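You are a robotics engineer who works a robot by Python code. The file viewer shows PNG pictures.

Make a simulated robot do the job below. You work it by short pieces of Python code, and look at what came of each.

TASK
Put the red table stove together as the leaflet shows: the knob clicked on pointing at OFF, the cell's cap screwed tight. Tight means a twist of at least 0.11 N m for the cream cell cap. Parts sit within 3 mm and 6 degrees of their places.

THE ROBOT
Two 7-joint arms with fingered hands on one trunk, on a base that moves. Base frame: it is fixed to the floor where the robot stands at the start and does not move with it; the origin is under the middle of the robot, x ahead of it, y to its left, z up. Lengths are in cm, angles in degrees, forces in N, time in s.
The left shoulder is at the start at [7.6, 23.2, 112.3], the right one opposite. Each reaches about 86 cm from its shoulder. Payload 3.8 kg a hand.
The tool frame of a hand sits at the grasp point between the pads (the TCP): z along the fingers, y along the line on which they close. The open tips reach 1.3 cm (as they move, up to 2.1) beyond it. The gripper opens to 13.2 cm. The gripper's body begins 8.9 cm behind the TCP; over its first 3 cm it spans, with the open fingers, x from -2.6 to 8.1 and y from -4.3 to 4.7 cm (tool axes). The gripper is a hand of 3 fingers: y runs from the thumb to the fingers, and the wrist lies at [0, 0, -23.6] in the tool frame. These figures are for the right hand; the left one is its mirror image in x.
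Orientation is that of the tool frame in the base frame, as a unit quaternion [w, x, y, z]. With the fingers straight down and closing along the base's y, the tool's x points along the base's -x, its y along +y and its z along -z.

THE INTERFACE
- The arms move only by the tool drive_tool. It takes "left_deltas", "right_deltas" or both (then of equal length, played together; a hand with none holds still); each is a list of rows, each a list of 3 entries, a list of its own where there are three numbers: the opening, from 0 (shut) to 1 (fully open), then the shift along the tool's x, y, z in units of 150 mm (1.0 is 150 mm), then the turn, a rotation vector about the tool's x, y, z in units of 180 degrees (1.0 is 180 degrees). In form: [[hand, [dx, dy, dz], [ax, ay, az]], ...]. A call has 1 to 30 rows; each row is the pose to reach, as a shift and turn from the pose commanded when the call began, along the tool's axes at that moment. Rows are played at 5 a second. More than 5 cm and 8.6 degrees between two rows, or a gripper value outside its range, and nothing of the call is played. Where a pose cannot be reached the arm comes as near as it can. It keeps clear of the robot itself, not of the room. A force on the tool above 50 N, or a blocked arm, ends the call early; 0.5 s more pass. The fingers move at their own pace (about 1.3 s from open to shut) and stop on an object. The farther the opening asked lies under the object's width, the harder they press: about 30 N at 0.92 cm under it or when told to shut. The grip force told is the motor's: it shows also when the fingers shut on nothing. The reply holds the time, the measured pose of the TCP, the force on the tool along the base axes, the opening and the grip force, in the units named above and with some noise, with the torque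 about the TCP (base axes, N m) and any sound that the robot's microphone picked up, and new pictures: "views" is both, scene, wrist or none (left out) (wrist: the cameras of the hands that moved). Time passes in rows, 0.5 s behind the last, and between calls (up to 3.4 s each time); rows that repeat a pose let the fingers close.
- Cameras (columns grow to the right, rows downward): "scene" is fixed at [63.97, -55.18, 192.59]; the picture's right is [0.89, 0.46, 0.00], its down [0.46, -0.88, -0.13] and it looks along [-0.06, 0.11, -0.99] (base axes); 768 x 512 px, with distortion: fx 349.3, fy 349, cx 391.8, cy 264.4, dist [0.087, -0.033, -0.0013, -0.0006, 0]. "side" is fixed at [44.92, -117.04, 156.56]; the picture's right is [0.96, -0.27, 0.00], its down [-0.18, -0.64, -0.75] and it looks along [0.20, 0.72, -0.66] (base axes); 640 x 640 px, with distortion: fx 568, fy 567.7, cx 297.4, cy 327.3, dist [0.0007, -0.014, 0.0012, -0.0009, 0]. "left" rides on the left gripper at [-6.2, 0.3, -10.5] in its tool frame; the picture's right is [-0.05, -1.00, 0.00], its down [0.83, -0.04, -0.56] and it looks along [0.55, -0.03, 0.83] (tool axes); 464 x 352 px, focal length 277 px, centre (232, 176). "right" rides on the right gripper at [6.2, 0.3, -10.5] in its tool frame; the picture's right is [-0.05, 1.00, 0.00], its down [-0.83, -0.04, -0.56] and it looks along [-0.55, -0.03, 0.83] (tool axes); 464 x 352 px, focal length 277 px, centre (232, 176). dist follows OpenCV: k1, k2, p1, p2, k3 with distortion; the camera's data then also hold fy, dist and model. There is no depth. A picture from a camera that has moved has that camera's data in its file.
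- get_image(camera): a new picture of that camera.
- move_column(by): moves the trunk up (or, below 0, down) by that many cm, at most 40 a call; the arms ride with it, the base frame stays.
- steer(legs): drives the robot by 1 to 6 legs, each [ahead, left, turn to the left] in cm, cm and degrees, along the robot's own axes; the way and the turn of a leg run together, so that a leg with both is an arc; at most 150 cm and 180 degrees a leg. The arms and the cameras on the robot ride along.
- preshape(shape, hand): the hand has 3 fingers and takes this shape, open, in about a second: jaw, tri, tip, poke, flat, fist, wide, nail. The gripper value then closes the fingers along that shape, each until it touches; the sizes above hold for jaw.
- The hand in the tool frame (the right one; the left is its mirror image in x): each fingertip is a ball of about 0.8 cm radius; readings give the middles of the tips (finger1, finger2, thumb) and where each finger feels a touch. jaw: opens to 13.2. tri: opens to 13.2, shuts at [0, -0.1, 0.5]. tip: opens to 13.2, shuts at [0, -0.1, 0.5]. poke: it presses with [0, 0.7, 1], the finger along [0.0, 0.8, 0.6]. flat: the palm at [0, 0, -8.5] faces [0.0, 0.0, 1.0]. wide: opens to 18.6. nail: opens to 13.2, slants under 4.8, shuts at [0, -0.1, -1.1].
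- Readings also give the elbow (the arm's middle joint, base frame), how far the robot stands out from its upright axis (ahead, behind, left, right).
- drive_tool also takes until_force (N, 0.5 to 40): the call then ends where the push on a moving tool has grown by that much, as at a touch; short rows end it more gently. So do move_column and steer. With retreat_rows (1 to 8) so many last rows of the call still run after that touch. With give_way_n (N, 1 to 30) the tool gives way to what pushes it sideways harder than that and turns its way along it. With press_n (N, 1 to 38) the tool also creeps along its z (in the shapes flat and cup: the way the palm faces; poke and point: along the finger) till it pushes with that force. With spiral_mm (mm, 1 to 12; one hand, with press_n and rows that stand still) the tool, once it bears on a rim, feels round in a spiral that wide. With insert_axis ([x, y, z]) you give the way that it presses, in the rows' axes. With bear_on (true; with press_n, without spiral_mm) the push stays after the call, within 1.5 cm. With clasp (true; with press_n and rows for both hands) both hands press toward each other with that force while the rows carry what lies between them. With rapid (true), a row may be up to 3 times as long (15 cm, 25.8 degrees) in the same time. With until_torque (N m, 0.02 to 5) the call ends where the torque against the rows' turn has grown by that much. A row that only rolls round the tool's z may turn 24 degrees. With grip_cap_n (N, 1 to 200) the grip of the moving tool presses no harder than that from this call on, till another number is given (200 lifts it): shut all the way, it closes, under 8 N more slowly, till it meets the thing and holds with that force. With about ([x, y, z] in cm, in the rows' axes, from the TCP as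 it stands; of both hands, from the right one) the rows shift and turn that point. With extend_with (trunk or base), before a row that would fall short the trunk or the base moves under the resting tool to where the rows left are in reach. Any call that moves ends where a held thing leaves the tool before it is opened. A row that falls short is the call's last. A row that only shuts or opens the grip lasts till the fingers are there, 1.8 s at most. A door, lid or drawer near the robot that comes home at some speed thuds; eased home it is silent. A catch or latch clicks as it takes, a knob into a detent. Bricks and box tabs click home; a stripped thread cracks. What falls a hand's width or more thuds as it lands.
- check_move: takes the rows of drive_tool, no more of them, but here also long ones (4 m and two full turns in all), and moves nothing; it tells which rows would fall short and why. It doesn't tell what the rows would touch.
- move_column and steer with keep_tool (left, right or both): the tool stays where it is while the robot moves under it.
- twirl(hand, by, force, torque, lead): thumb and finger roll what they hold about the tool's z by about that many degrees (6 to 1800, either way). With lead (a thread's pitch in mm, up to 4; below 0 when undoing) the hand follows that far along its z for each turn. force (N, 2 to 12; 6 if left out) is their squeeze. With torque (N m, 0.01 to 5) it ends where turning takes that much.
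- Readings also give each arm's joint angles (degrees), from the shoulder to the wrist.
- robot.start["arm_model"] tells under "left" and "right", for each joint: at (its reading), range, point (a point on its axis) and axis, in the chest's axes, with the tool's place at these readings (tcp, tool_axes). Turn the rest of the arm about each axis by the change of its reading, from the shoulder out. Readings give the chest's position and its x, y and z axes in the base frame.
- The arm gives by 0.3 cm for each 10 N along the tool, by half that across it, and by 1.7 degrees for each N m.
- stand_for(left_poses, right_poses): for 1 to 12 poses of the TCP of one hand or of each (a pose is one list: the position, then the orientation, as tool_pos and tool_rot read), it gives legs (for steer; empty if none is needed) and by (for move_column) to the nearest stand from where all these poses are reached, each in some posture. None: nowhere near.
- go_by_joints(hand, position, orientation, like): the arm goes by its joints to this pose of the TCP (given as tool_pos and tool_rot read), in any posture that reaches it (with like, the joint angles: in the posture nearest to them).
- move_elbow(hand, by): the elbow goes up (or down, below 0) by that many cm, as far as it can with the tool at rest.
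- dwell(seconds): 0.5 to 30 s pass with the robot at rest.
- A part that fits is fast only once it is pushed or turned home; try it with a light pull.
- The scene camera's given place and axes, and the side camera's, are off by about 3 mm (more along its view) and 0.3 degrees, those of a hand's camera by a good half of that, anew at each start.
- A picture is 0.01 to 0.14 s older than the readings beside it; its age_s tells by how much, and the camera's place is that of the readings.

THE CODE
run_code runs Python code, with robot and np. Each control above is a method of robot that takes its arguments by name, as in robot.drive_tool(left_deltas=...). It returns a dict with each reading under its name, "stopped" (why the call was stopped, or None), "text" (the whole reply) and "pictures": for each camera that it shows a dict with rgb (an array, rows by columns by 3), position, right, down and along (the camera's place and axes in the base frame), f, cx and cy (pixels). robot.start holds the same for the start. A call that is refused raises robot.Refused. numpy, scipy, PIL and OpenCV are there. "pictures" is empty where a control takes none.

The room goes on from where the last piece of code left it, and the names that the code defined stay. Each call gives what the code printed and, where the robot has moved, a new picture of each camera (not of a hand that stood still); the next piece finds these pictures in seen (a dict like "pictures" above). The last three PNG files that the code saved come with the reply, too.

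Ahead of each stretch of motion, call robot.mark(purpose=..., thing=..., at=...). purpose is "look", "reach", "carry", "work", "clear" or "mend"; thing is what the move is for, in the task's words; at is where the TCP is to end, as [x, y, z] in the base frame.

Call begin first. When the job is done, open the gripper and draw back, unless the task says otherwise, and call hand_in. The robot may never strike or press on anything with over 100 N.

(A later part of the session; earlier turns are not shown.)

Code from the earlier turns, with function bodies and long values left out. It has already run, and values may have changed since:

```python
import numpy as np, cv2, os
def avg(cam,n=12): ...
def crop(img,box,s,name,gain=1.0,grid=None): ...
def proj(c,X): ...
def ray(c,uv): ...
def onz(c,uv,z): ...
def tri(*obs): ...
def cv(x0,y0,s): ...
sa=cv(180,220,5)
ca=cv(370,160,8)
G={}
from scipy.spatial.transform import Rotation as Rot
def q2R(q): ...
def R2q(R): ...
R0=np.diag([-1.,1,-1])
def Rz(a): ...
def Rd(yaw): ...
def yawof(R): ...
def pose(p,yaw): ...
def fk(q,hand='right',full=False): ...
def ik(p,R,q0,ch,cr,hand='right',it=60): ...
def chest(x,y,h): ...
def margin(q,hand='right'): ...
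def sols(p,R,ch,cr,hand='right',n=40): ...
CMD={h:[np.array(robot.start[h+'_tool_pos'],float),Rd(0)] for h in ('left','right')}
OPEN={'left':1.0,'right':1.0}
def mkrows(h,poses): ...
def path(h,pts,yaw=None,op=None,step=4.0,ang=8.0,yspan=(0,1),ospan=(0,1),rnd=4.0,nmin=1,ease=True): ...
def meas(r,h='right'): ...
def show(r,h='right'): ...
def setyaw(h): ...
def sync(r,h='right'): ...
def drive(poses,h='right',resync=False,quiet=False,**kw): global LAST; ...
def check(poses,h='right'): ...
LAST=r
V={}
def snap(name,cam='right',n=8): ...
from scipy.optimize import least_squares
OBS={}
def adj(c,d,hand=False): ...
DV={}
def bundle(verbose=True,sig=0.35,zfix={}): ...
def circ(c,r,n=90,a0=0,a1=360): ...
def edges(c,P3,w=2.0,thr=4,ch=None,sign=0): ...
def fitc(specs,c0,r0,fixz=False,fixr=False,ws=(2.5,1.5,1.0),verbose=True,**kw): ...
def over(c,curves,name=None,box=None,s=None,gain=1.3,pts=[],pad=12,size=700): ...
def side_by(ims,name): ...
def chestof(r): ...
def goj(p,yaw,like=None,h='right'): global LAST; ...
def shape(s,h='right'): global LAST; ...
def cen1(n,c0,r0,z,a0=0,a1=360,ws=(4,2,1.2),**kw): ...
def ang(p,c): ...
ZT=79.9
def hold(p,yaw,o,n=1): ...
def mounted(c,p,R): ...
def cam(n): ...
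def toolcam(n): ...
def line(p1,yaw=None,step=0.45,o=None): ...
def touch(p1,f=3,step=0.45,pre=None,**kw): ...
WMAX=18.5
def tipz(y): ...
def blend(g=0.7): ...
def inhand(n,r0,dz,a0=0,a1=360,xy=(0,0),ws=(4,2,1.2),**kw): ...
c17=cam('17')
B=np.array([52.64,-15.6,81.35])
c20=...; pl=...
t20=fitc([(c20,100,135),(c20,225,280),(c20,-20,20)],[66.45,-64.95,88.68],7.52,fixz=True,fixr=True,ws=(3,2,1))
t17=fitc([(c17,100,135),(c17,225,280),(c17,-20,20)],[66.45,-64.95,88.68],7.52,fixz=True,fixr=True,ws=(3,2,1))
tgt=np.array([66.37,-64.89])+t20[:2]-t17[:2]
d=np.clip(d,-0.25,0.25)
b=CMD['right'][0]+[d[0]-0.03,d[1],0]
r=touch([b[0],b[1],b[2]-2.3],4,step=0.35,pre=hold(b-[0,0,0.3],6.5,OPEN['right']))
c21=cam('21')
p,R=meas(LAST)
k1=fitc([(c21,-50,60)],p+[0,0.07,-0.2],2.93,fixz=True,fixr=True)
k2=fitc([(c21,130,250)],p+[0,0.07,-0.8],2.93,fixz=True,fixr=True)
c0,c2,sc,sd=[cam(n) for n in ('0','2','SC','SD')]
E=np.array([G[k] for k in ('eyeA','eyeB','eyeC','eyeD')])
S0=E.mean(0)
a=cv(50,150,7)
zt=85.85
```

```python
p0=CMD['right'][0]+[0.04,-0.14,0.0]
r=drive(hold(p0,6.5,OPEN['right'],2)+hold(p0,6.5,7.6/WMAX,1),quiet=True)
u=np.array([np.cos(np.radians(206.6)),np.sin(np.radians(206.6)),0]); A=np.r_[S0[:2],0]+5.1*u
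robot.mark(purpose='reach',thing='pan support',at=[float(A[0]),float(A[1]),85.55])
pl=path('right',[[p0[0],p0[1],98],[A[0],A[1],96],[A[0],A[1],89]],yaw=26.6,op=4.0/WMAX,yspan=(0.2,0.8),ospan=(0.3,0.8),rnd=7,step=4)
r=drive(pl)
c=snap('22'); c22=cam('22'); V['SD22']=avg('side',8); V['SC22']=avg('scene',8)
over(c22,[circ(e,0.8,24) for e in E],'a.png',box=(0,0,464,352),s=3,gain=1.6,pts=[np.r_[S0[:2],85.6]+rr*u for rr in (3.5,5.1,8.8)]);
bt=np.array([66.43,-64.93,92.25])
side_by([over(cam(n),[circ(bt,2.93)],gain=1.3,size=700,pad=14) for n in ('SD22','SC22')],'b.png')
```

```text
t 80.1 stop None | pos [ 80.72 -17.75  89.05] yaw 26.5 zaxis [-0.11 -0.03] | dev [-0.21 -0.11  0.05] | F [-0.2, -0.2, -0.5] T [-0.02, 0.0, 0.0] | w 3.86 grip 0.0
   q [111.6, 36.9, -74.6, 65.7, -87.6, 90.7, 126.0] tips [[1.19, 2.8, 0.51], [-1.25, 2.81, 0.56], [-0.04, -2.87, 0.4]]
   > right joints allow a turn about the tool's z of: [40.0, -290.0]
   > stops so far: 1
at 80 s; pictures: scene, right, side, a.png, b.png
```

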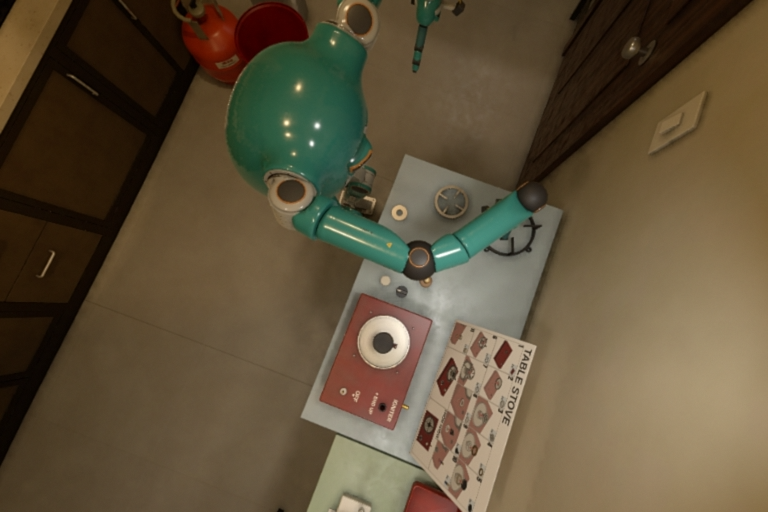

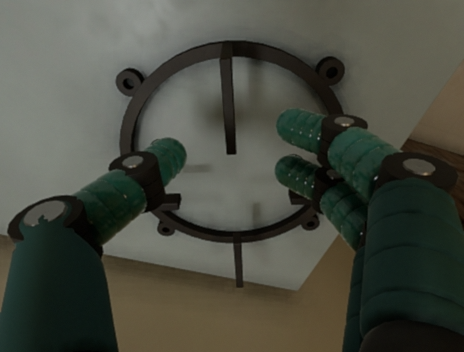

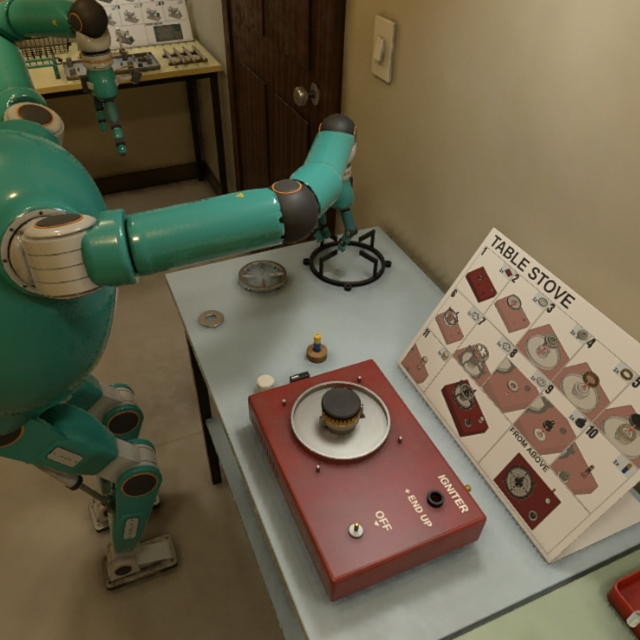

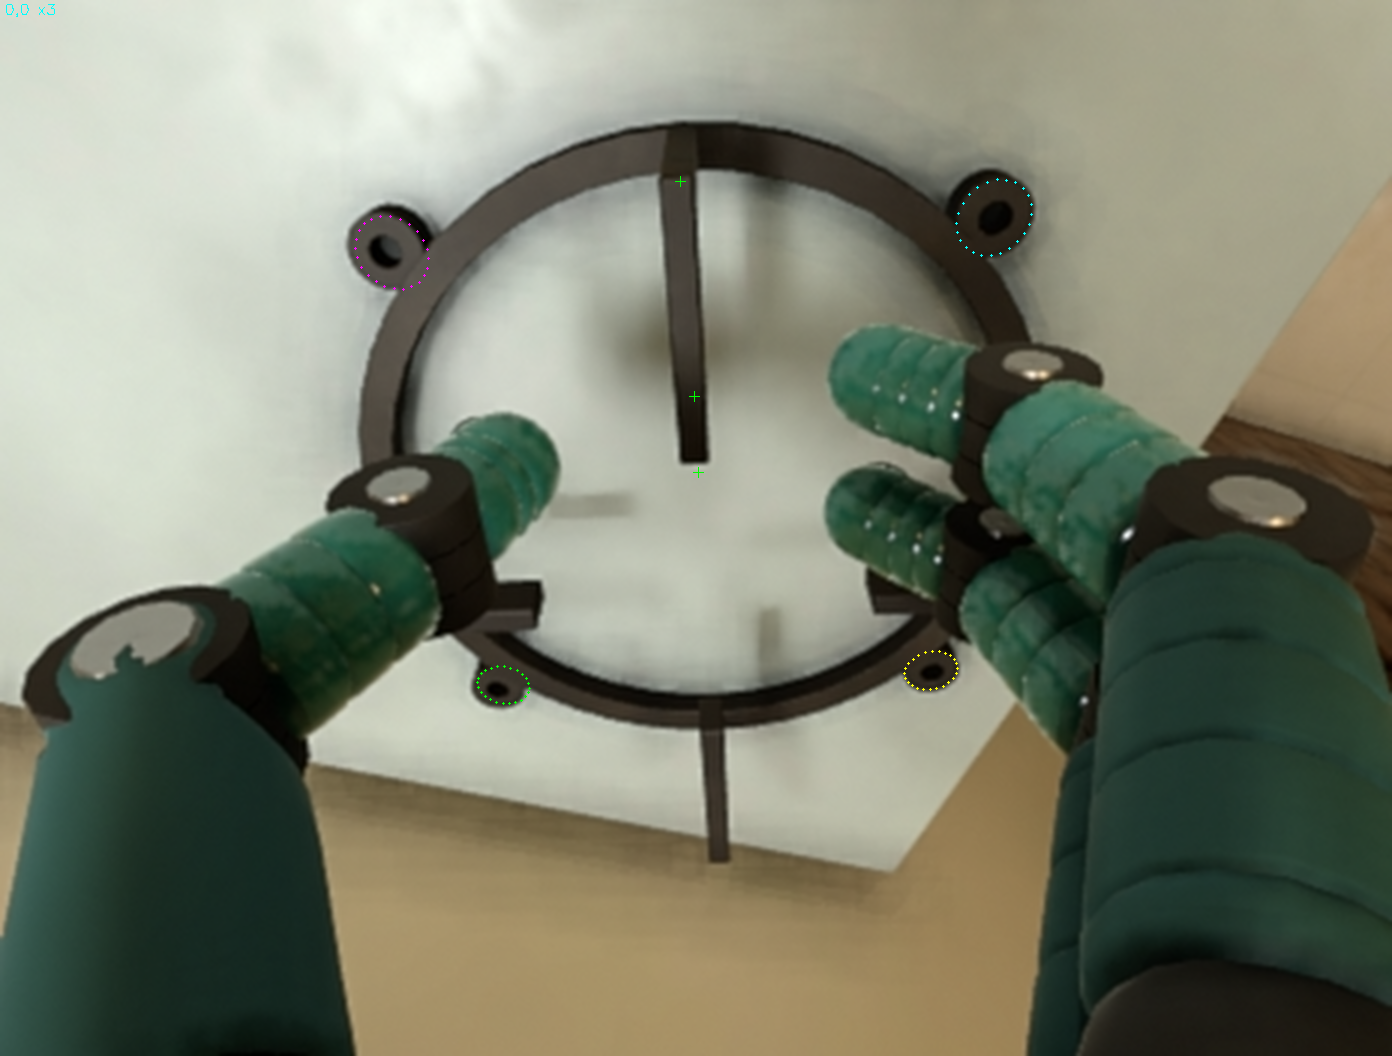

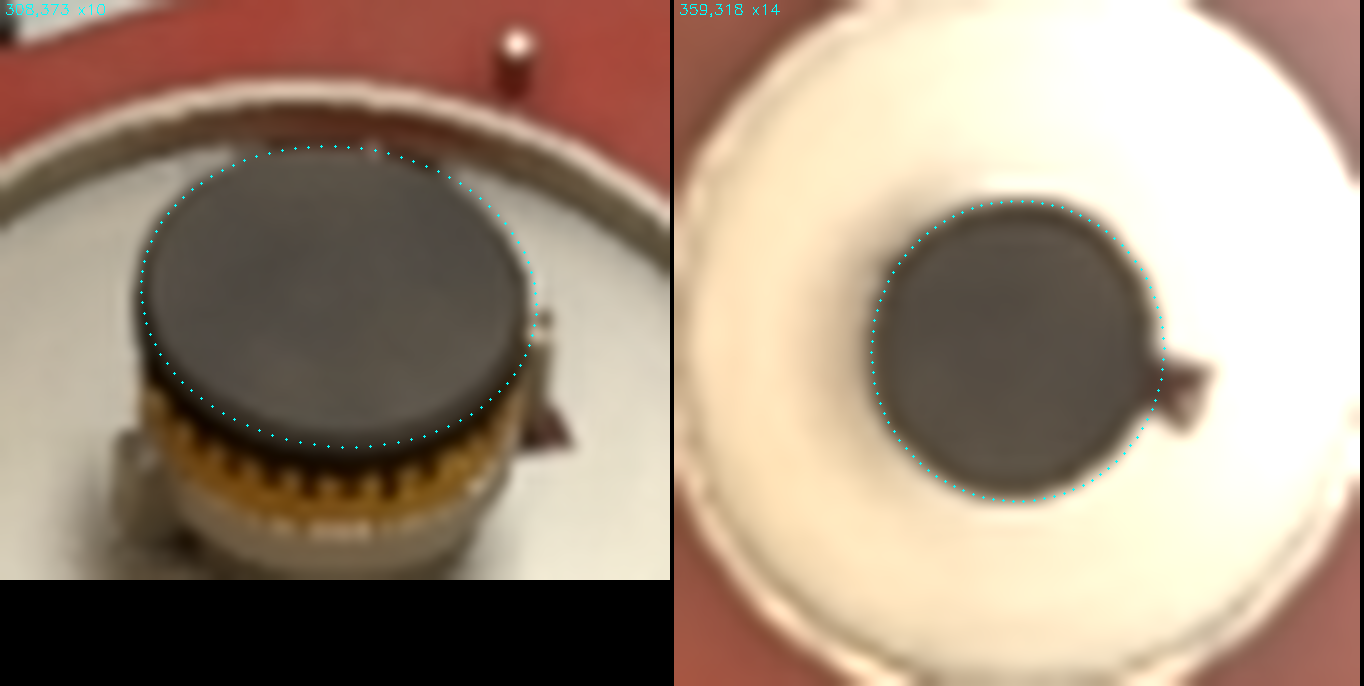

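```python
a=cv(0,0,3)
for k,q in {'eyeB':(385,251),'eyeA':(995,217),'eyeC':(497,689),'eyeD':(931,672)}.items(): OBS[k]['22']=a(*q)
OBS['tipN']={'22':a(694,462),'2':cv(50,150,7)(875,768),'SC':ca(1046,524),'SD':sa(784,150)}
OBS['outF']={'22':a(719,861),'2':cv(50,150,7)(48,666),'SC':ca(1377,526),'SD':sa(972,48)}
bundle(False,zfix={'trayhole':(80.15,0.1)})
E=np.array([G[k] for k in ('eyeA','eyeB','eyeC','eyeD')]); S0=E.mean(0); print(E,S0,[ang(e,S0) for e in E],G['tipN'],ang(G['tipN'],S0),G['outF'],ang(G['outF'],S0),DV['22'])
c22=cam('22'); print(ang(onz(c22,a(677,176),G['tipN'][2]),S0))
blend(0.4)
A=np.r_[S0[:2],0]+5.3*u; A[2]=G['tipN'][2]-0.55+0.5
pl=path('right',[A],yaw=26.6,op=2.4/WMAX,step=1.4)
r=drive(pl+hold(A,26.6,0,3),grip_cap_n=35)
c=snap('23')
robot.mark(purpose='carry',thing='pan support',at=[61.2,-65.5,92.9])
r=drive([(A+[0,0,z],Rd(26.6),0) for z in (0.3,0.7,1.2,1.8,2.4,3.0)]); print(r.get('right_mean force'))
c=snap('24'); V['SD24']=avg('side',6)
side_by([crop(V[n]['f32'],(60,0,410,352),2,'a.png',1.7) for n in ('23','24')],'a.png'); crop(V['SD24']['f32'],(290,190,410,300),9,'b.png',1.5);
```

```text
{'SC': array([-0.03,  0.08,  0.09, -0.21,  0.02,  0.01]), 'SD': array([ 0.02, -0.07,  0.23, -0.12, -0.01,  0.01]), 'H': array([ 0.1 , -0.03,  0.03, -0.17,  0.  ,  0.13])} {'0': array([-0.01,  0.03, -0.01, -0.04, -0.  ,  0.02]), '1': array([-0.05, -0.04, -0.14,  0.01, -0.01, -0.03]), '10': array([-0.02,  0.01, -0.19, -0.06, -0.07,  0.03]), '2': array([0.06, 0.02, 0.04, 0.02, 0.03, 0.06]), '22': array([ 0.03, -0.01,  0.1 ,  0.03,  0.01, -0.  ]), '3': array([ 0.04, -0.04,  0.05,  0.03,  0.02, -0.  ]), '4': array([-0.09,  0.04, -0.03, -0.02, -0.03,  0.01]), '8': array([ 0.04,  0.01,  0.09, -0.01,  0.02, -0.01]), '9': array([ 0.03, -0.02,  0.04,  0.  ,  0.02, -0.02])}
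[[ 76.51 -12.38  80.71]
 [ 82.46 -24.34  80.78]
 [ 94.39 -18.41  80.79]
 [ 88.49  -6.44  80.78]] [ 85.46 -15.39  80.76] [(161.44344721370484, 9.445008675056712), (-108.56570892527074, 9.435761248779185), (-18.657749255079185, 9.423544975742896), (71.30411610477512, 9.452433042699285)] [ 82.14 -17.04  85.65] (-153.5291840530163, 3.70644544942729) [ 93.34 -11.46  85.59] (26.491289872412978, 8.803501456187378) [ 0.03 -0.01  0.1   0.03  0.01 -0.  ]
(-153.5970485964068, 8.809021211468249)
t 82.8 stop None | pos [ 80.8  -17.88  85.55] yaw 26.5 zaxis [-0.14  0.09] | dev [ 0.08 -0.12 -0.05] | F [0.2, -0.2, 0.2] T [0.08, -0.02, 0.04] | w 0.26 grip 30.1
   q [108.6, 36.4, -75.7, 66.0, -89.3, 87.6, 126.0] tips [[1.14, 0.91, 0.44], [-1.16, 0.92, 0.54], [-0.07, -0.71, 0.27]]
   > right_touch: [[1.22, 0.41, 0.35], [-1.16, 0.41, 0.53], [-0.03, -0.24, 0.27]]
   > right joints allow a turn about the tool's z of: [40.0, -290.0]
   > stops so far: 1
t 84.4 stop None | pos [ 80.67 -17.88  88.58] yaw 26.5 zaxis [-0.14  0.09] | dev [-0.05 -0.12 -0.02] | F [-0.4, 0.5, -4.3] T [-0.05, 0.15, -0.01] | w 0.2 grip 30.3
   q [111.2, 37.2, -74.6, 66.1, -87.8, 90.4, 126.1] tips [[1.14, 0.91, 0.44], [-1.11, 0.9, 0.58], [-0.07, -0.71, 0.27]]
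   > right_touch: [[1.1, 0.37, 0.38], [-1.2, 0.45, 0.65], [-0.05, -0.21, 0.36]]
   > right joints allow a turn about the tool's z of: [40.0, -290.0]
   > stops so far: 1
None
at 84 s; pictures: scene, right, side, a.png, b.png
```

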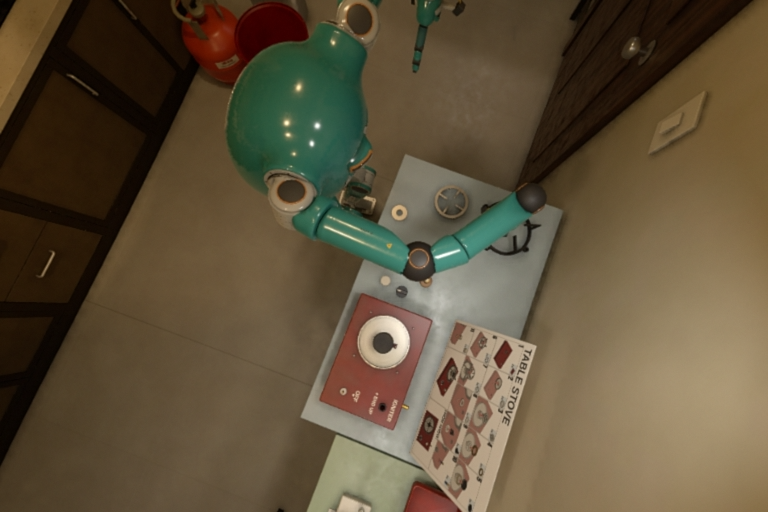

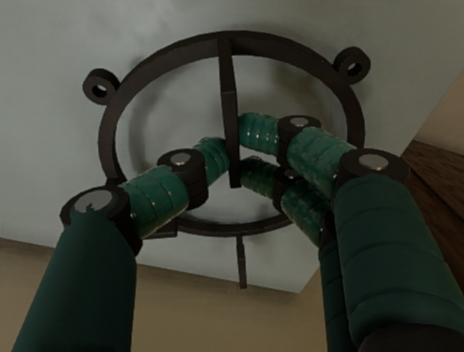

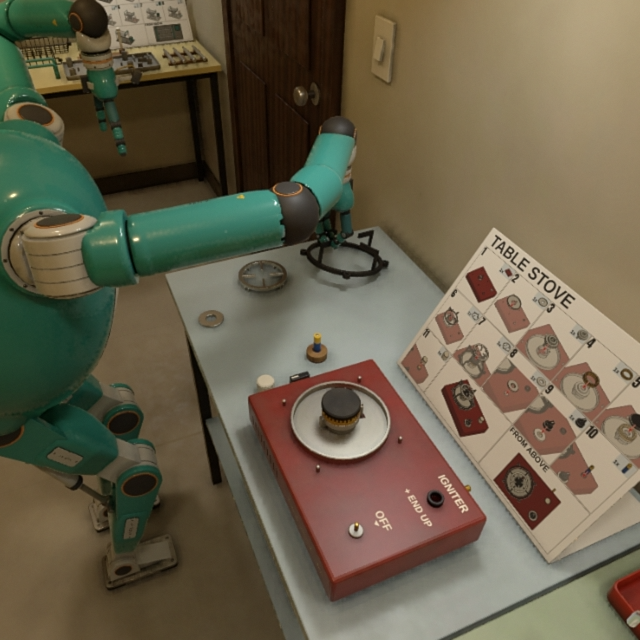

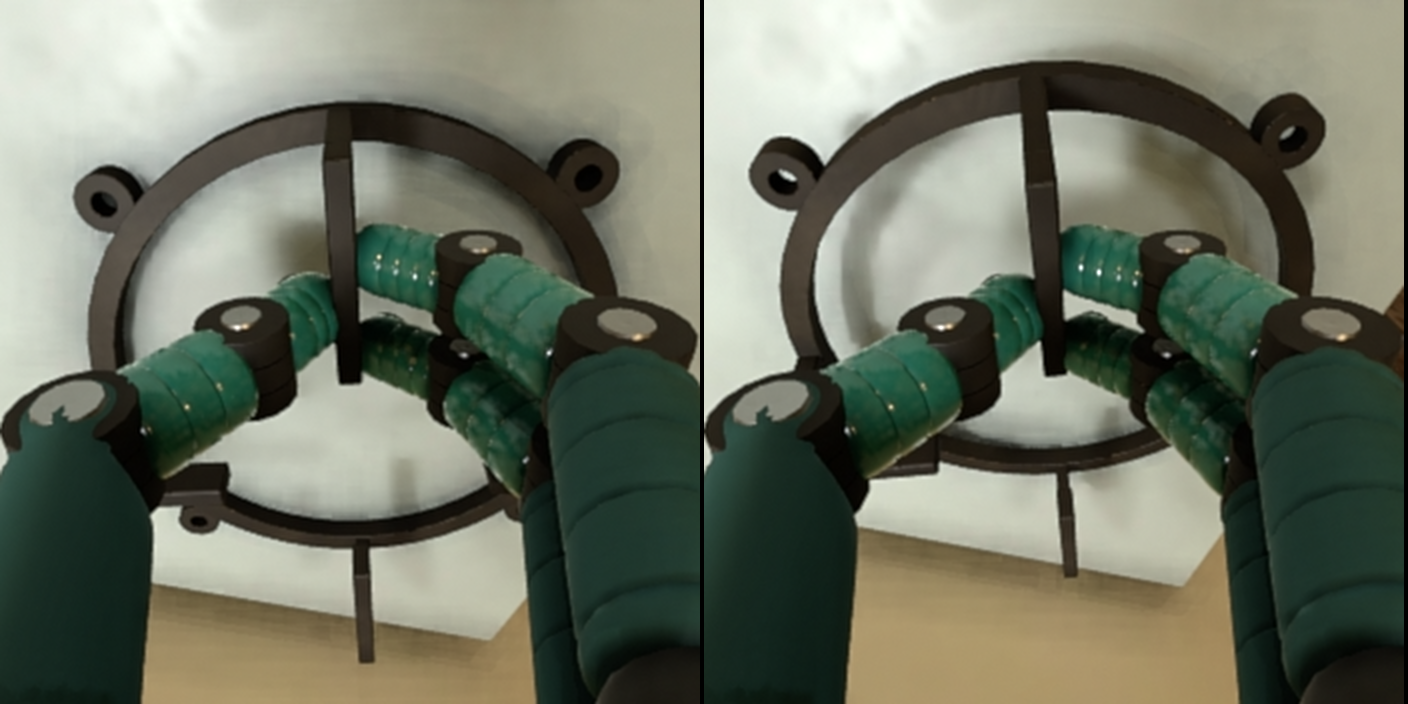

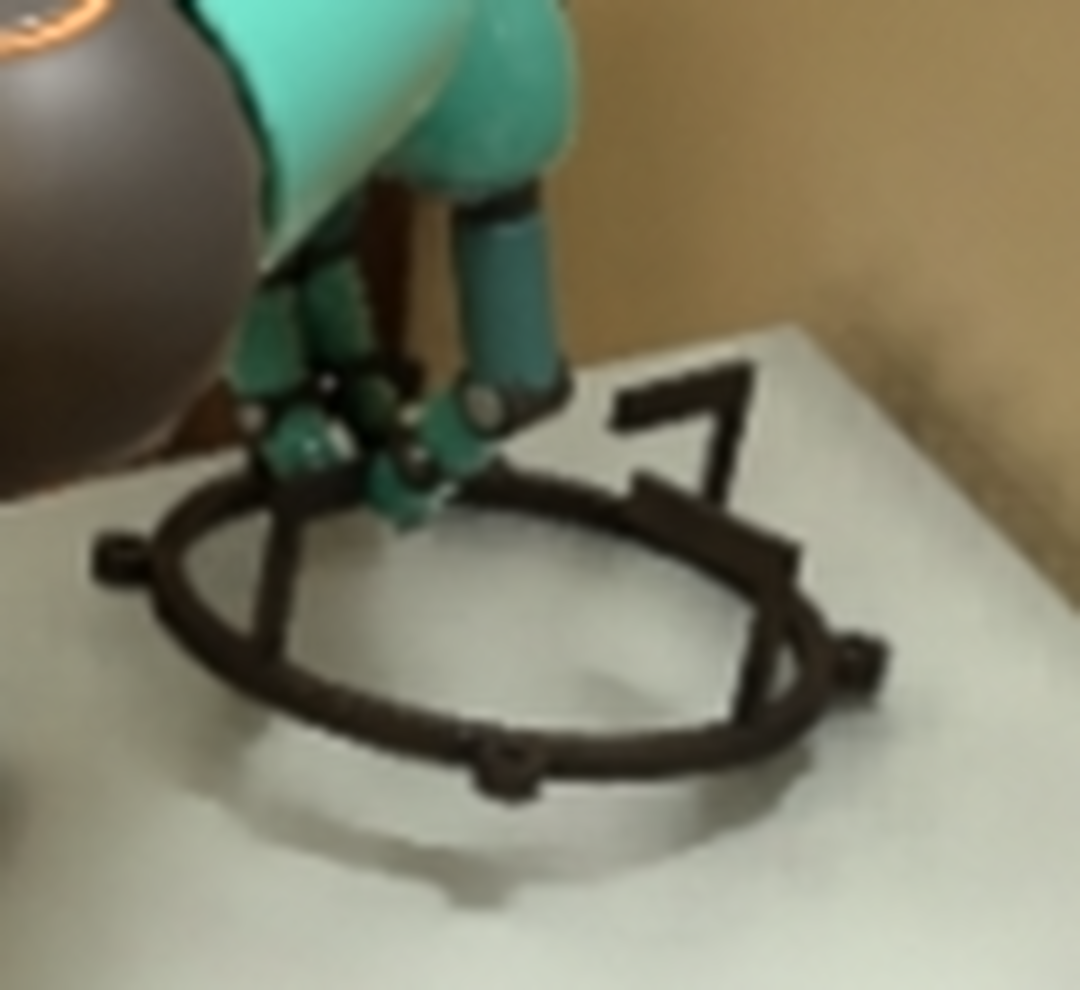

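```python
# support model: x from the gripped arm through the centre, z up, origin at the ring's underside
SM={'eNR':[-6.67,-6.67,0.86],'eNL':[-6.67,6.67,0.86],'eFR':[6.67,-6.67,0.86],'eFL':[6.67,6.67,0.86],'tipN':[-3.7,0,5.72],'outN':[-8.81,0,5.72],'outF':[8.81,0,5.72],'tipF':[3.7,0,5.72],'outR':[0,-8.81,5.72],'tipR':[0,-3.7,5.72]}
def pnp(obs,x0,M=SM):
    def res(x):
        R=Rot.from_euler('ZYX',x[3:],degrees=True).as_matrix()
        return np.concatenate([proj(c,x[:3]+R@M[k])[0]-uv for c,k,uv in obs])
    s=least_squares(res,np.array(x0,float),loss='soft_l1'); R=Rot.from_euler('ZYX',s.x[3:],degrees=True).as_matrix()
    print('pose',s.x,'res',np.abs(s.fun).max().round(1)); return s.x,R
a=lambda X,Y:(60+(X-704)/2,Y/2); b=cv(290,190,9); c24=cam('24'); sd=cam('SD24')
x,R=pnp([(c24,'eNR',a(784,180)),(c24,'eNL',a(1293,138)),(c24,'outN',a(1042,183)),(c24,'tipN',a(1055,375)),(c24,'outF',a(1071,577)),(c24,'tipF',a(1067,516)),(sd,'outF',b(750,364)),(sd,'eNR',b(508,757)),(sd,'eFR',b(860,650))],[85.4,-15.4,81,26.5,12,0])
for k in SM: print(k,x[:3]+R@SM[k])
print('ring far underside',x[:3]+R@[8.8,0,0])
c22=cam('22')
ro=fitc([(c22,-20,60)],[S0[0],S0[1],80.6],8.8,fixr=True); ri=fitc([(c22,-20,60),(c22,150,270)],[S0[0],S0[1],80.6],7.95)
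c2=cam('2'); ro=fitc([(c22,-10,60),(c2,40,200)],[S0[0],S0[1],80.6],8.8,ws=(1.5,1,1))
over(c22,[circ(ro[:3],ro[3]),circ(ri[:3],ri[3]),circ([S0[0],S0[1],ZT],ro[3])],'a.png',gain=1.7,size=1300);
```

```text
pose [ 84.25 -16.13  81.89  26.89  13.15  -2.29] res 0.8
eNR [ 81.69 -24.87  84.51]
eNL [ 75.55 -13.03  83.99]
eFR [ 93.27 -18.99  81.47]
eFL [87.14 -7.16 80.95]
tipN [ 82.1  -16.97  88.3 ]
outN [ 77.66 -19.22  89.46]
outF [ 92.96 -11.46  85.45]
tipF [ 88.52 -13.71  86.62]
outR [ 89.36 -23.15  87.8 ]
tipR [ 87.01 -18.62  87.6 ]
ring far underside [ 91.9  -12.26  79.89]
circle [ 85.61 -15.32  80.69   8.8 ] n 18 med 0.1
circle [ 85.12 -15.54  81.45   7.7 ] n 47 med 0.12
circle [ 85.03 -13.7   79.18   9.28] n 36 med 0.12
at 84 s; pictures: a.png
```

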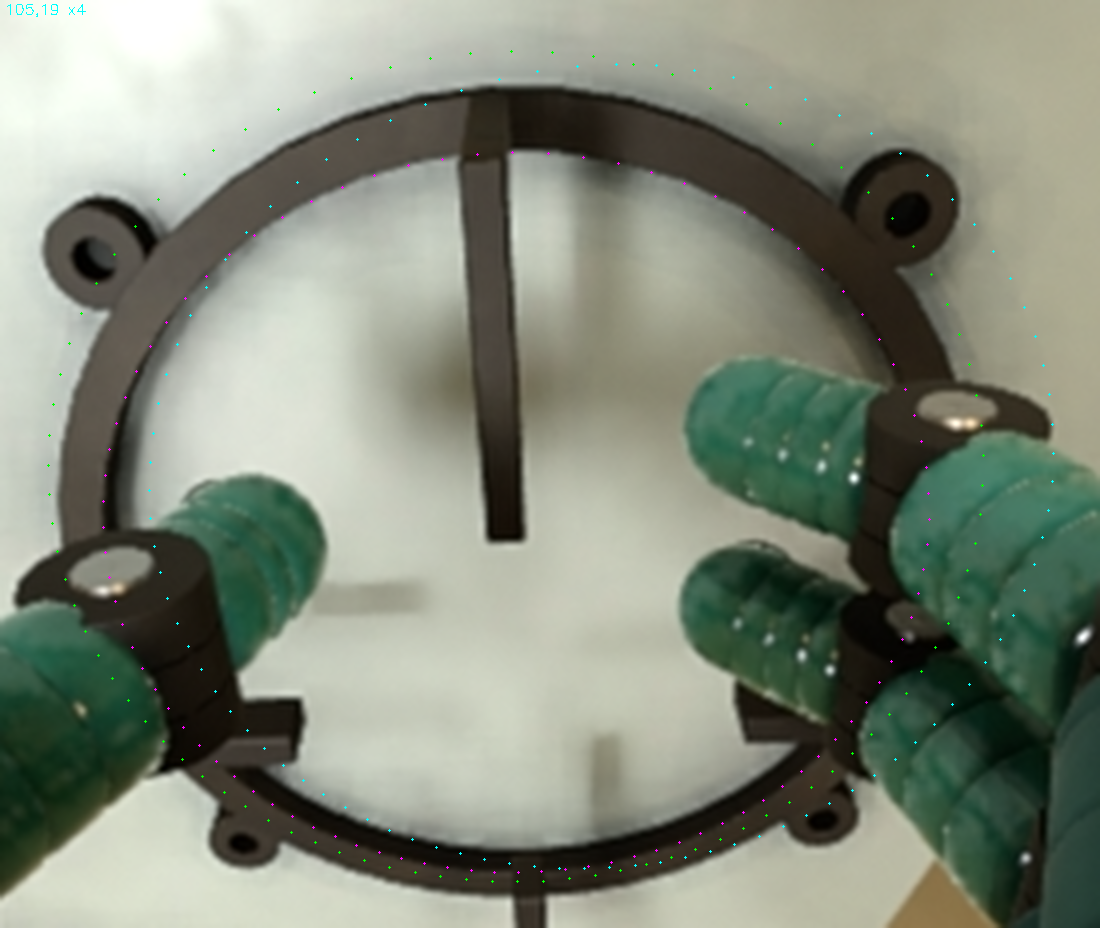

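```python
def ontoolx(n,uv,xt):
    o,d=ray(toolcam(n),uv); X=o+d*(-xt-o[0])/d[0]; return np.array([X[1],-X[2]])
for n,uvs in {'3':[(6,227)],'4':[(8,177),(11,223)],'7':[(22.5,173),(15,221)],'5':[(59,164),(25,220)],'10':[(88.5,165),(17,219)],'22':[(133,162),(44,213)],'24':[(180,158),(94,201)]}.items():
    t=V[n]['r']['right_fingertips'][2]; J=[ontoolx(n,uv,0.95) for uv in uvs]
    print(n,t,J,'distal slant out',np.degrees(np.arctan2(J[0][0]-t[1],t[2]-J[0][1])).round(0),'len',np.hypot(J[0][0]-t[1],t[2]-J[0][1]).round(2))
def P7(p,yaw): return [float(v) for v in p]+R2q(Rd(yaw))
def dirv(a): return np.array([np.cos(np.radians(a)),np.sin(np.radians(a)),0])
Sx=np.array([85.46,-15.39,85.6]); Cx=np.array([66.43,-64.93,93])
print(robot.stand_for(left_poses=[P7(Sx+6.6*dirv(116.5),116.5),P7(Cx+6.6*dirv(96.5),96.5)],right_poses=[P7(Sx-6.6*dirv(116.5),116.5),P7(Cx-6.6*dirv(96.5),96.5)])['text'])
print(robot.stand_for(left_poses=[P7(Sx+6.6*dirv(116.5),116.5)],right_poses=[P7(Sx-6.6*dirv(116.5),116.5)])['text'])
```

```text
3 [0.02, -9.18, -0.87] [array([-6.31, -4.74])] distal slant out 37.0 len 4.81
4 [-0.02, -8.18, -0.11] [array([-8.09, -2.06]), array([-6.27, -4.57])] distal slant out 3.0 len 1.95
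7 [0.0, -8.03, 0.15] [array([-7.69, -1.82]), array([-6.21, -4.49])] distal slant out 10.0 len 2.0
5 [-0.01, -6.61, 0.63] [array([-6.59, -1.28]), array([-5.93, -4.47])] distal slant out 0.0 len 1.91
10 [0.05, -5.17, 0.36] [array([-5.35, -1.46]), array([-6.2 , -4.41])] distal slant out -6.0 len 1.83
22 [-0.04, -2.87, 0.4] [array([-3.65, -1.39]), array([-5.52, -4.19])] distal slant out -24.0 len 1.96
24 [-0.07, -0.71, 0.27] [array([-1.87, -1.25]), array([-4.2 , -3.71])] distal slant out -37.0 len 1.91
legs: None
by: None
legs: [[15.0, -22.5, 0.0]]
by: 0.0
at 84 s; pictures: scene, side
```

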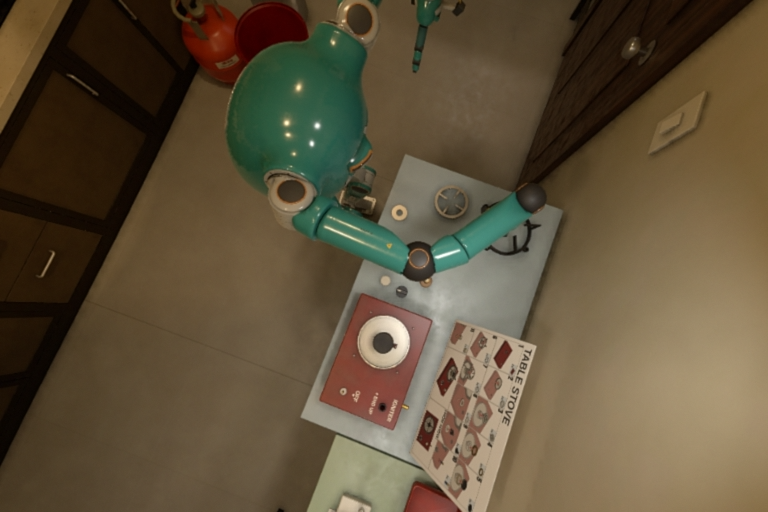

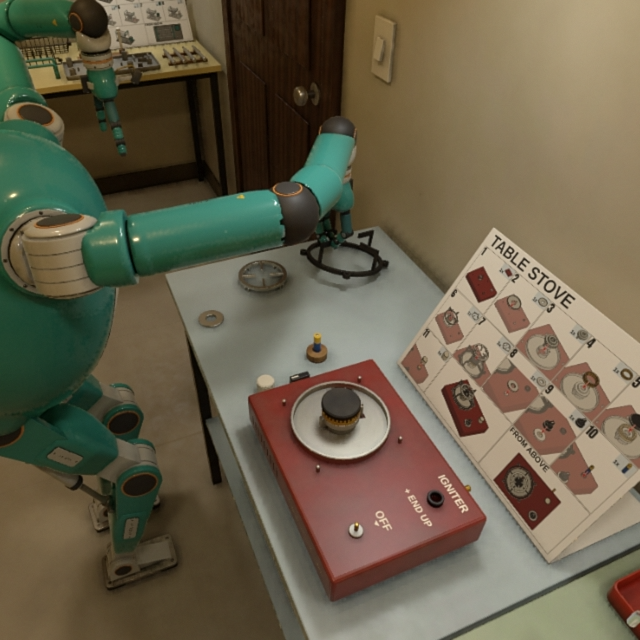

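```python
def Ry(a): return Rot.from_euler('y',a,degrees=True).as_matrix()
p,Rm=meas(LAST)
Gs=R.T@(p+Rm@[0,0,0.48]-x[:3]); print('grip point in the support',Gs)
GV=np.array([Gs[0]-8.8,0,Gs[2]])
def spose(Pf,psi,th,rel):
    Gp=np.array(Pf)+Rz(psi)@Ry(th)@GV; Rh=Rz(psi)@Ry(th-rel)
    return Gp+0.48*Rh[:,2],Rh@R0
print(spose([91.9,-12.26,79.89],26.6,13.15,13.15)[0],p,CMD['right'][0])
from scipy.interpolate import PchipInterpolator
def keys(K,ns,o=0.0):
    t=np.r_[0,np.cumsum(ns)]; f=PchipInterpolator(t,np.array(K,float))
    out=[]
    for i in range(1,t[-1]+1):
        k=f(i); pp,RR=spose(k[:3],k[3],k[4],k[5]); out.append((pp,RR,o))
    return out
off=CMD['right'][0]-spose([91.9,-12.26,79.89],26.6,13.15,13.15)[0]
K0=list(np.array([91.9,-12.26,79.89])+off)+[26.6,13.15,13.15]
KA=[K0,[87,-15.2,79.9,38,27,13],[82,-20,82.5,58,36,13]]
plA=keys(KA,[6,6])
KB=[KA[-1],[74,-36,90.5,82,37,13],[66.5,-52,92,95,35,13],[65.55,-57.2,91,96.5,30,13]]
plB=keys(KB,[8,6,5])
check(plA); 
ch,cr=chestof(LAST); q=np.array(LAST['right_joint angles'])
for pp,RR,o in (plA+plB):
    q,e,el=ik(pp,RR,q,ch,cr); print(pp,q.round(0),round(e,2))
check((plA+plB)[1::2]+plB[-1:]);
```

```text
grip point in the support [-5.29 -0.14  5.14]
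[ 80.67 -17.88  88.58] [ 80.67 -17.88  88.58] [ 80.72 -17.76  88.6 ]
12 rows: every row is in reach
right fingertips at the last pose, as now bent (base frame): [[76.3, -27.6, 95.4], [77.4, -25.8, 94.3], [78.2, -27.5, 95.1]]
[ 80.4  -18.22  89.17] [112.  36. -75.  64. -86.  93. 123.] 0.0
[ 80.11 -18.76  89.69] [112.  36. -75.  61. -85.  96. 120.] 0.0
[ 79.84 -19.36  90.17] [113.  35. -75.  59. -84.  98. 117.] 0.0
[ 79.57 -20.01  90.61] [114.  34. -75.  57. -83. 101. 114.] 0.0
[ 79.31 -20.7   91.  ] [114.  34. -75.  56. -82. 103. 111.] 0.0
[ 79.03 -21.42  91.34] [114.  34. -76.  55. -82. 105. 108.] 0.0
[ 78.77 -22.2   91.75] [115.  34. -76.  55. -82. 107. 105.] 0.0
[ 78.52 -23.05  92.31] [115.  34. -76.  55. -82. 109. 102.] 0.0
[ 78.3  -23.96  93.  ] [116.  35. -77.  56. -82. 111.  99.] 0.0
[ 78.08 -24.92  93.76] [116.  36. -77.  57. -82. 112.  96.] 0.0
[ 77.87 -25.92  94.57] [117.  37. -78.  59. -82. 114.  93.] 0.02
[ 77.66 -26.95  95.38] [119.  39. -81.  61. -80. 114.  89.] 0.0
[ 77.24 -28.81  96.82] [120.  43. -82.  66. -79. 114.  87.] 0.02
[ 76.76 -30.75  98.17] [122.  46. -84.  71. -78. 114.  85.] 0.0
[ 76.23 -32.78  99.42] [124.  51. -85.  76. -77. 114.  83.] 0.01
[ 75.65 -34.88 100.54] [125.  55. -86.  81. -76. 114.  80.] 0.0
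[ 75.03 -37.05 101.53] [126.  59. -87.  85. -76. 114.  77.] 0.0
[ 74.36 -39.28 102.37] [127.  63. -87.  90. -76. 114.  74.] 0.0
[ 73.64 -41.56 103.04] [128.  68. -87.  94. -77. 114.  71.] 0.0
[ 72.89 -43.89 103.52] [129.  72. -88.  98. -77. 114.  68.] 0.0
[ 71.97 -46.53 103.89] [129.  77. -87. 102. -78. 114.  65.] 0.0
[ 70.84 -49.57 104.22] [129.  83. -87. 106. -80. 114.  60.] 0.0
[ 69.65 -52.73 104.48] [129.  90. -87. 110. -81. 114.  55.] 0.0
[ 68.56 -55.76 104.66] [129.  96. -86. 113. -82. 114.  49.] 0.0
[ 67.71 -58.4  104.75] [129. 101. -86. 115. -84. 113.  43.] 0.0
[ 67.23 -60.39 104.74] [129. 104. -86. 115. -85. 112.  39.] 0.0
[ 67.01 -61.96 104.6 ] [129. 107. -86. 115. -86. 112.  36.] 0.0
[ 66.83 -63.45 104.35] [128. 109. -87. 114. -86. 111.  32.] 0.0
[ 66.7  -64.79 103.99] [128. 111. -87. 113. -87. 109.  29.] 0.0
[ 66.63 -65.88 103.52] [127. 113. -88. 112. -87. 108.  26.] 0.0
[ 66.63 -66.64 102.95] [127. 114. -88. 111. -87. 106.  24.] 0.0
16 rows: every row is in reach
right fingertips at the last pose, as now bent (base frame): [[65.8, -68.0, 102.9], [65.6, -65.8, 102.0], [67.3, -66.7, 102.6]]
at 84 s; pictures: scene, side
```

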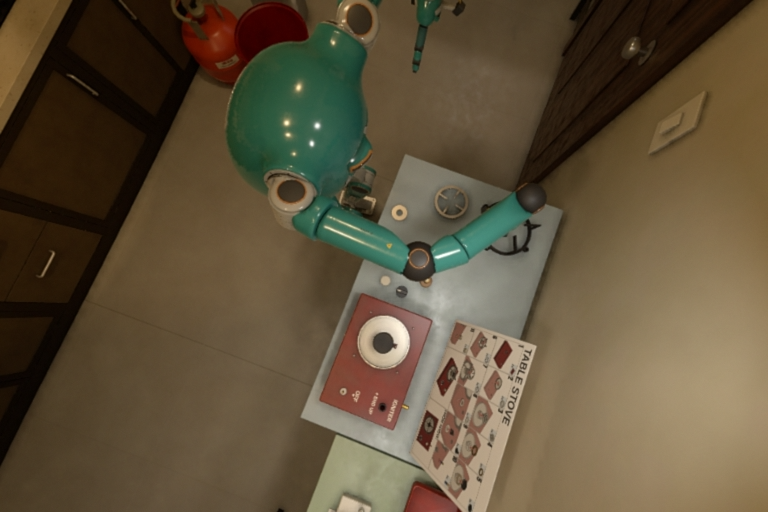

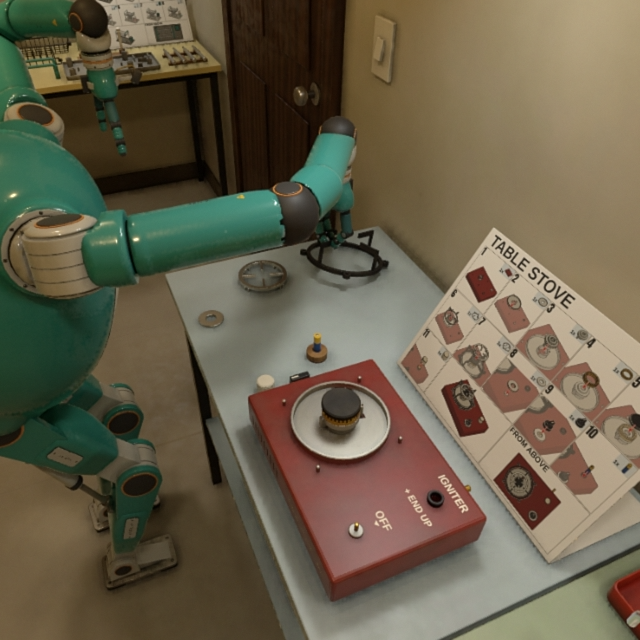

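```python
robot.mark(purpose='carry',thing='pan support',at=[67.1,-70.2,92.9])
r=drive(plA)
c=snap('25'); V['SD25']=avg('side',6)
def supp_pts(x):
    R=Rot.from_euler('ZYX',x[3:],degrees=True).as_matrix(); return [x[:3]+R@SM[k] for k in SM],[x[:3]+(R@circ([0,0,0.8],8.8).T).T]
def supp_from_hand(r,rel,roll=0):
    p,Rm=meas(r); Rs=Rm@R0@Ry(rel)@Rot.from_euler('x',roll,degrees=True).as_matrix(); o=p+Rm@[0,0,0.48]-Rs@Gs
    return np.r_[o,Rot.from_matrix(Rs).as_euler('ZYX',degrees=True)]
xs=supp_from_hand(r,13.15,-2.3); print(xs); pts,cur=supp_pts(xs)
over(cam('25'),cur,'a.png',box=(0,0,464,352),s=3,gain=1.6,pts=pts); over(cam('SD25'),cur,'b.png',size=1000,gain=1.5,pts=pts,pad=25);
```

```text
t 87.3 stop None | pos [ 77.85 -27.05  95.47] yaw 57.7 zaxis [-12.02 -18.67] | dev [ 0.19 -0.1   0.09] | F [-0.1, -0.9, -4.8] T [-0.04, 0.07, -0.02] | w 0.2 grip 30.3
   q [125.8, 39.4, -94.1, 60.9, -70.0, 107.7, 87.5] tips [[1.14, 0.91, 0.44], [-1.11, 0.9, 0.58], [-0.07, -0.71, 0.27]]
   > right_touch: [[1.15, 0.33, 0.37], [-1.21, 0.43, 0.53], [0.07, -0.16, 0.35]]
   > right joints allow a turn about the tool's z of: [90.0, -260.0]
   > stops so far: 1
[ 78.46 -26.16  87.76  57.77  35.95  -2.08]
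at 87 s; pictures: scene, right, side, a.png, b.png
```

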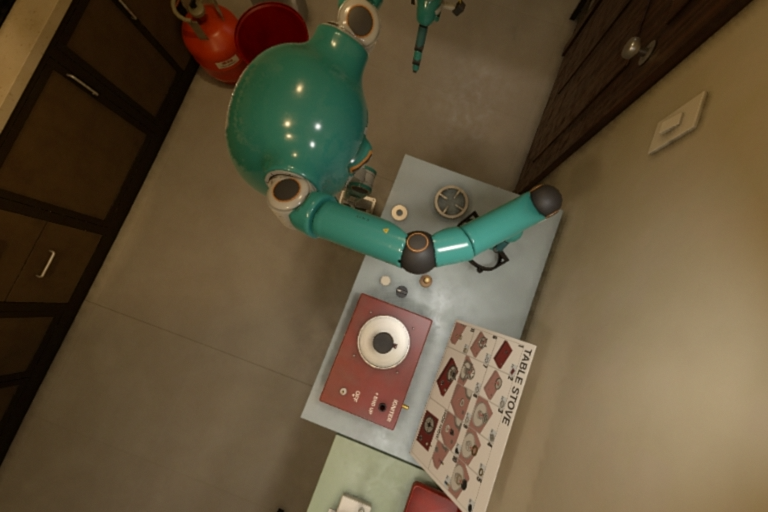

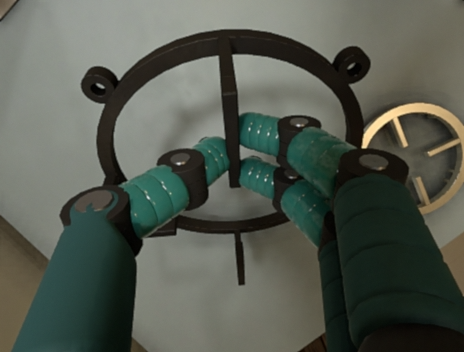

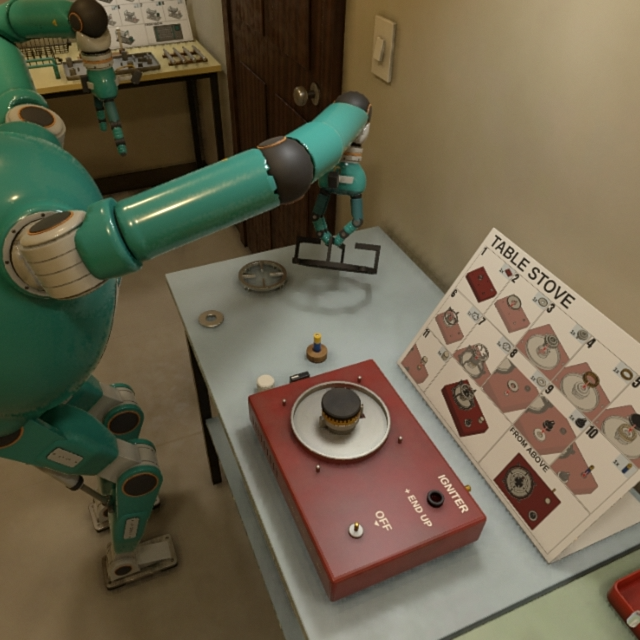

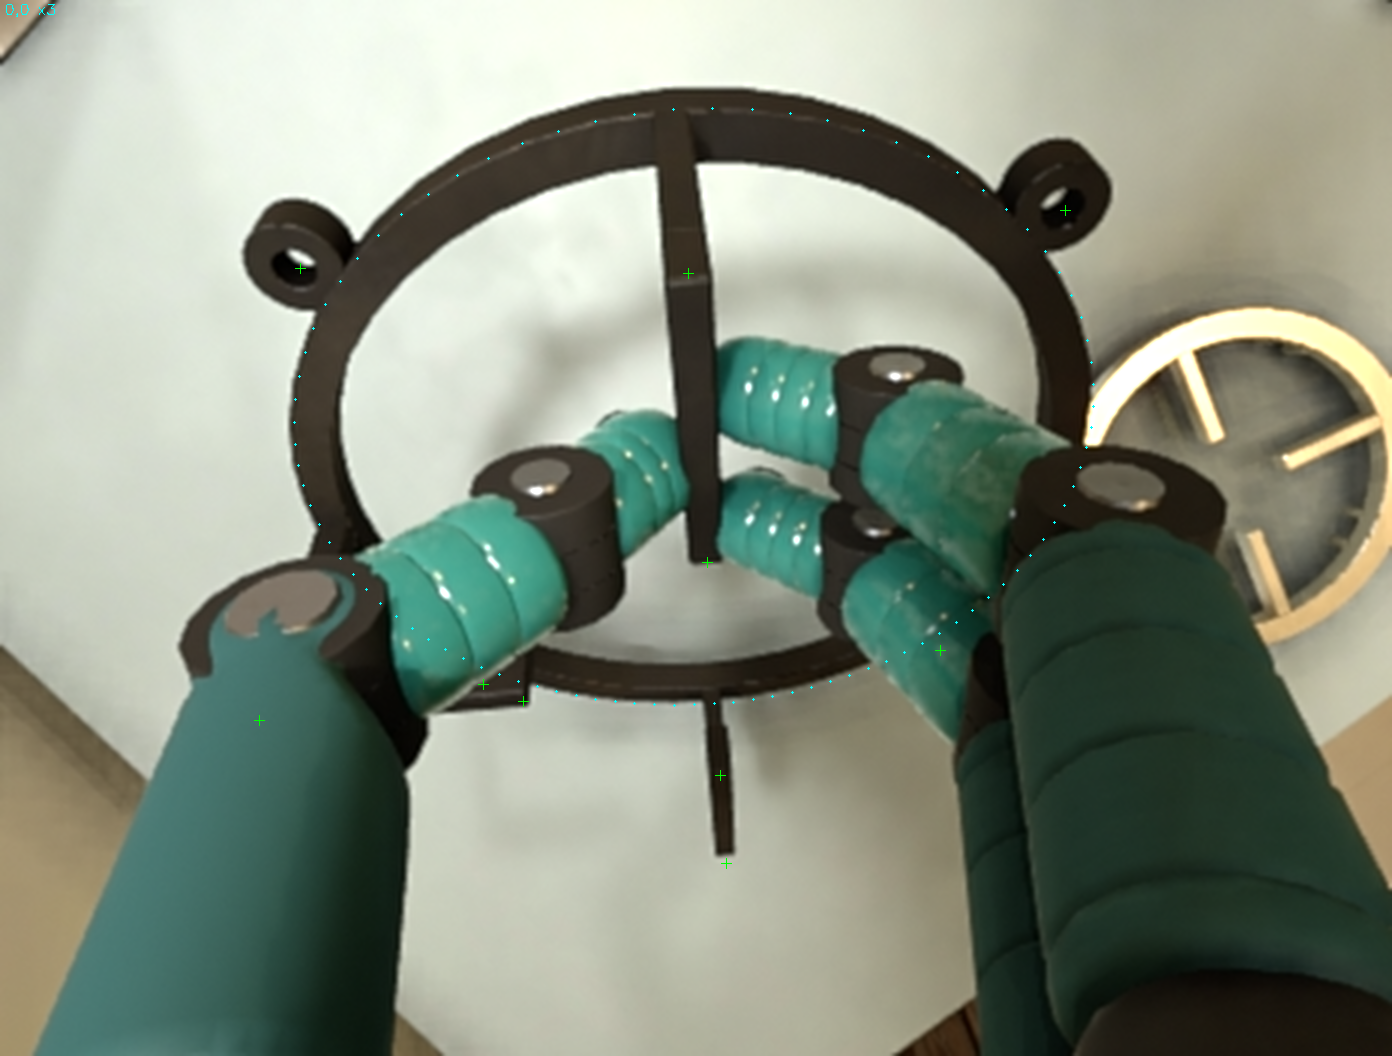

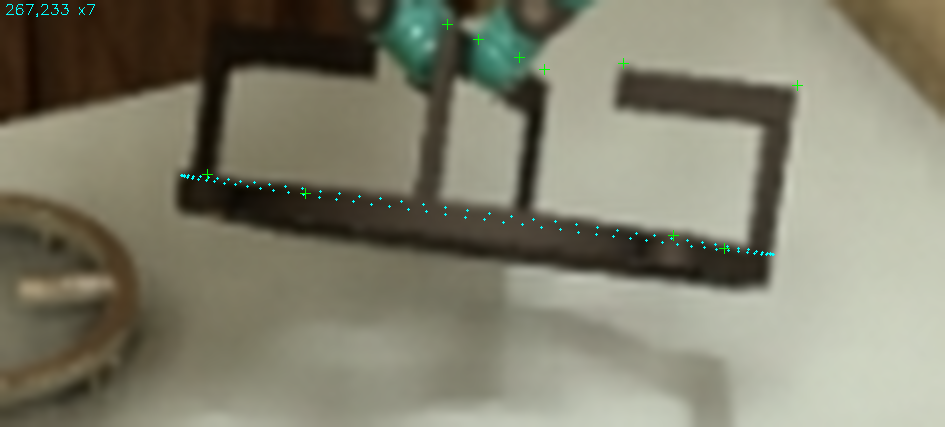

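```python
C=np.array([66.43,-64.93,0]); 
def spose(Pf,psi,th,rel,roll=0):
    Gp=np.array(Pf)+Rz(psi)@Ry(th)@GV; Rh=Rz(psi)@Ry(th-rel)@Rot.from_euler('x',roll,degrees=True).as_matrix()
    return Gp+0.48*Rh[:,2],Rh@R0
def keys(K,ns,o=0.0):
    t=np.r_[0,np.cumsum(ns)]; f=PchipInterpolator(t,np.array(K,float))
    out=[]
    for i in range(1,t[-1]+1):
        k=f(i); pp,RR=spose(k[:3],*k[3:]); out.append((pp,RR,o))
    return out
Pf=C+7.8*dirv(96.5)+[0,0,90.3]
KB=[[82,-20,82.5,58,37,14,0],[81.3,-21.5,83.6,60.5,37,14,0.2],[74,-36,90.5,82,37,14,1],[66.6,-52.5,92,95,35,14,2],list(Pf)+[96.5,31,14,2.2]]
plB=keys(KB,[2,7,7,6])
r=drive(plB)
c=snap('26'); V['SD26']=avg('side',6); V['SC26']=avg('scene',6)
xs=supp_from_hand(r,14,-2.3); print(xs); pts,cur=supp_pts(xs)
pins=[G['pin%d'%i] for i in (1,2,3,4)]
over(cam('26'),cur,'a.png',box=(0,0,464,352),s=3,gain=1.6,pts=pts+pins); over(cam('SD26'),cur,'b.png',box=(260,310,430,490),gain=1.4,pts=pts,s=6);
```

```text
t 92.1 stop None | pos [ 66.65 -66.48 102.31] yaw 96.3 zaxis [ -0.57 -16.89] | dev [ 0.03 -0.07 -0.11] | F [0.5, 0.4, -5.5] T [-0.15, -0.05, -0.04] | w 0.18 grip 30.1
   q [141.3, 112.8, -103.5, 109.8, -87.3, 108.1, 25.0] tips [[1.14, 0.91, 0.44], [-1.19, 0.84, 0.53], [0.03, -0.79, 0.35]]
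   > right_touch: [[1.24, 0.36, 0.38], [-1.05, 0.37, 0.5], [0.05, -0.16, 0.42]]
   > right joints allow a turn about the tool's z of: [140.0, -190.0]
   > stops so far: 1
[ 66.24 -64.76  94.72  96.95  30.97   0.39]
at 92 s; pictures: scene, right, side, a.png, b.png
```

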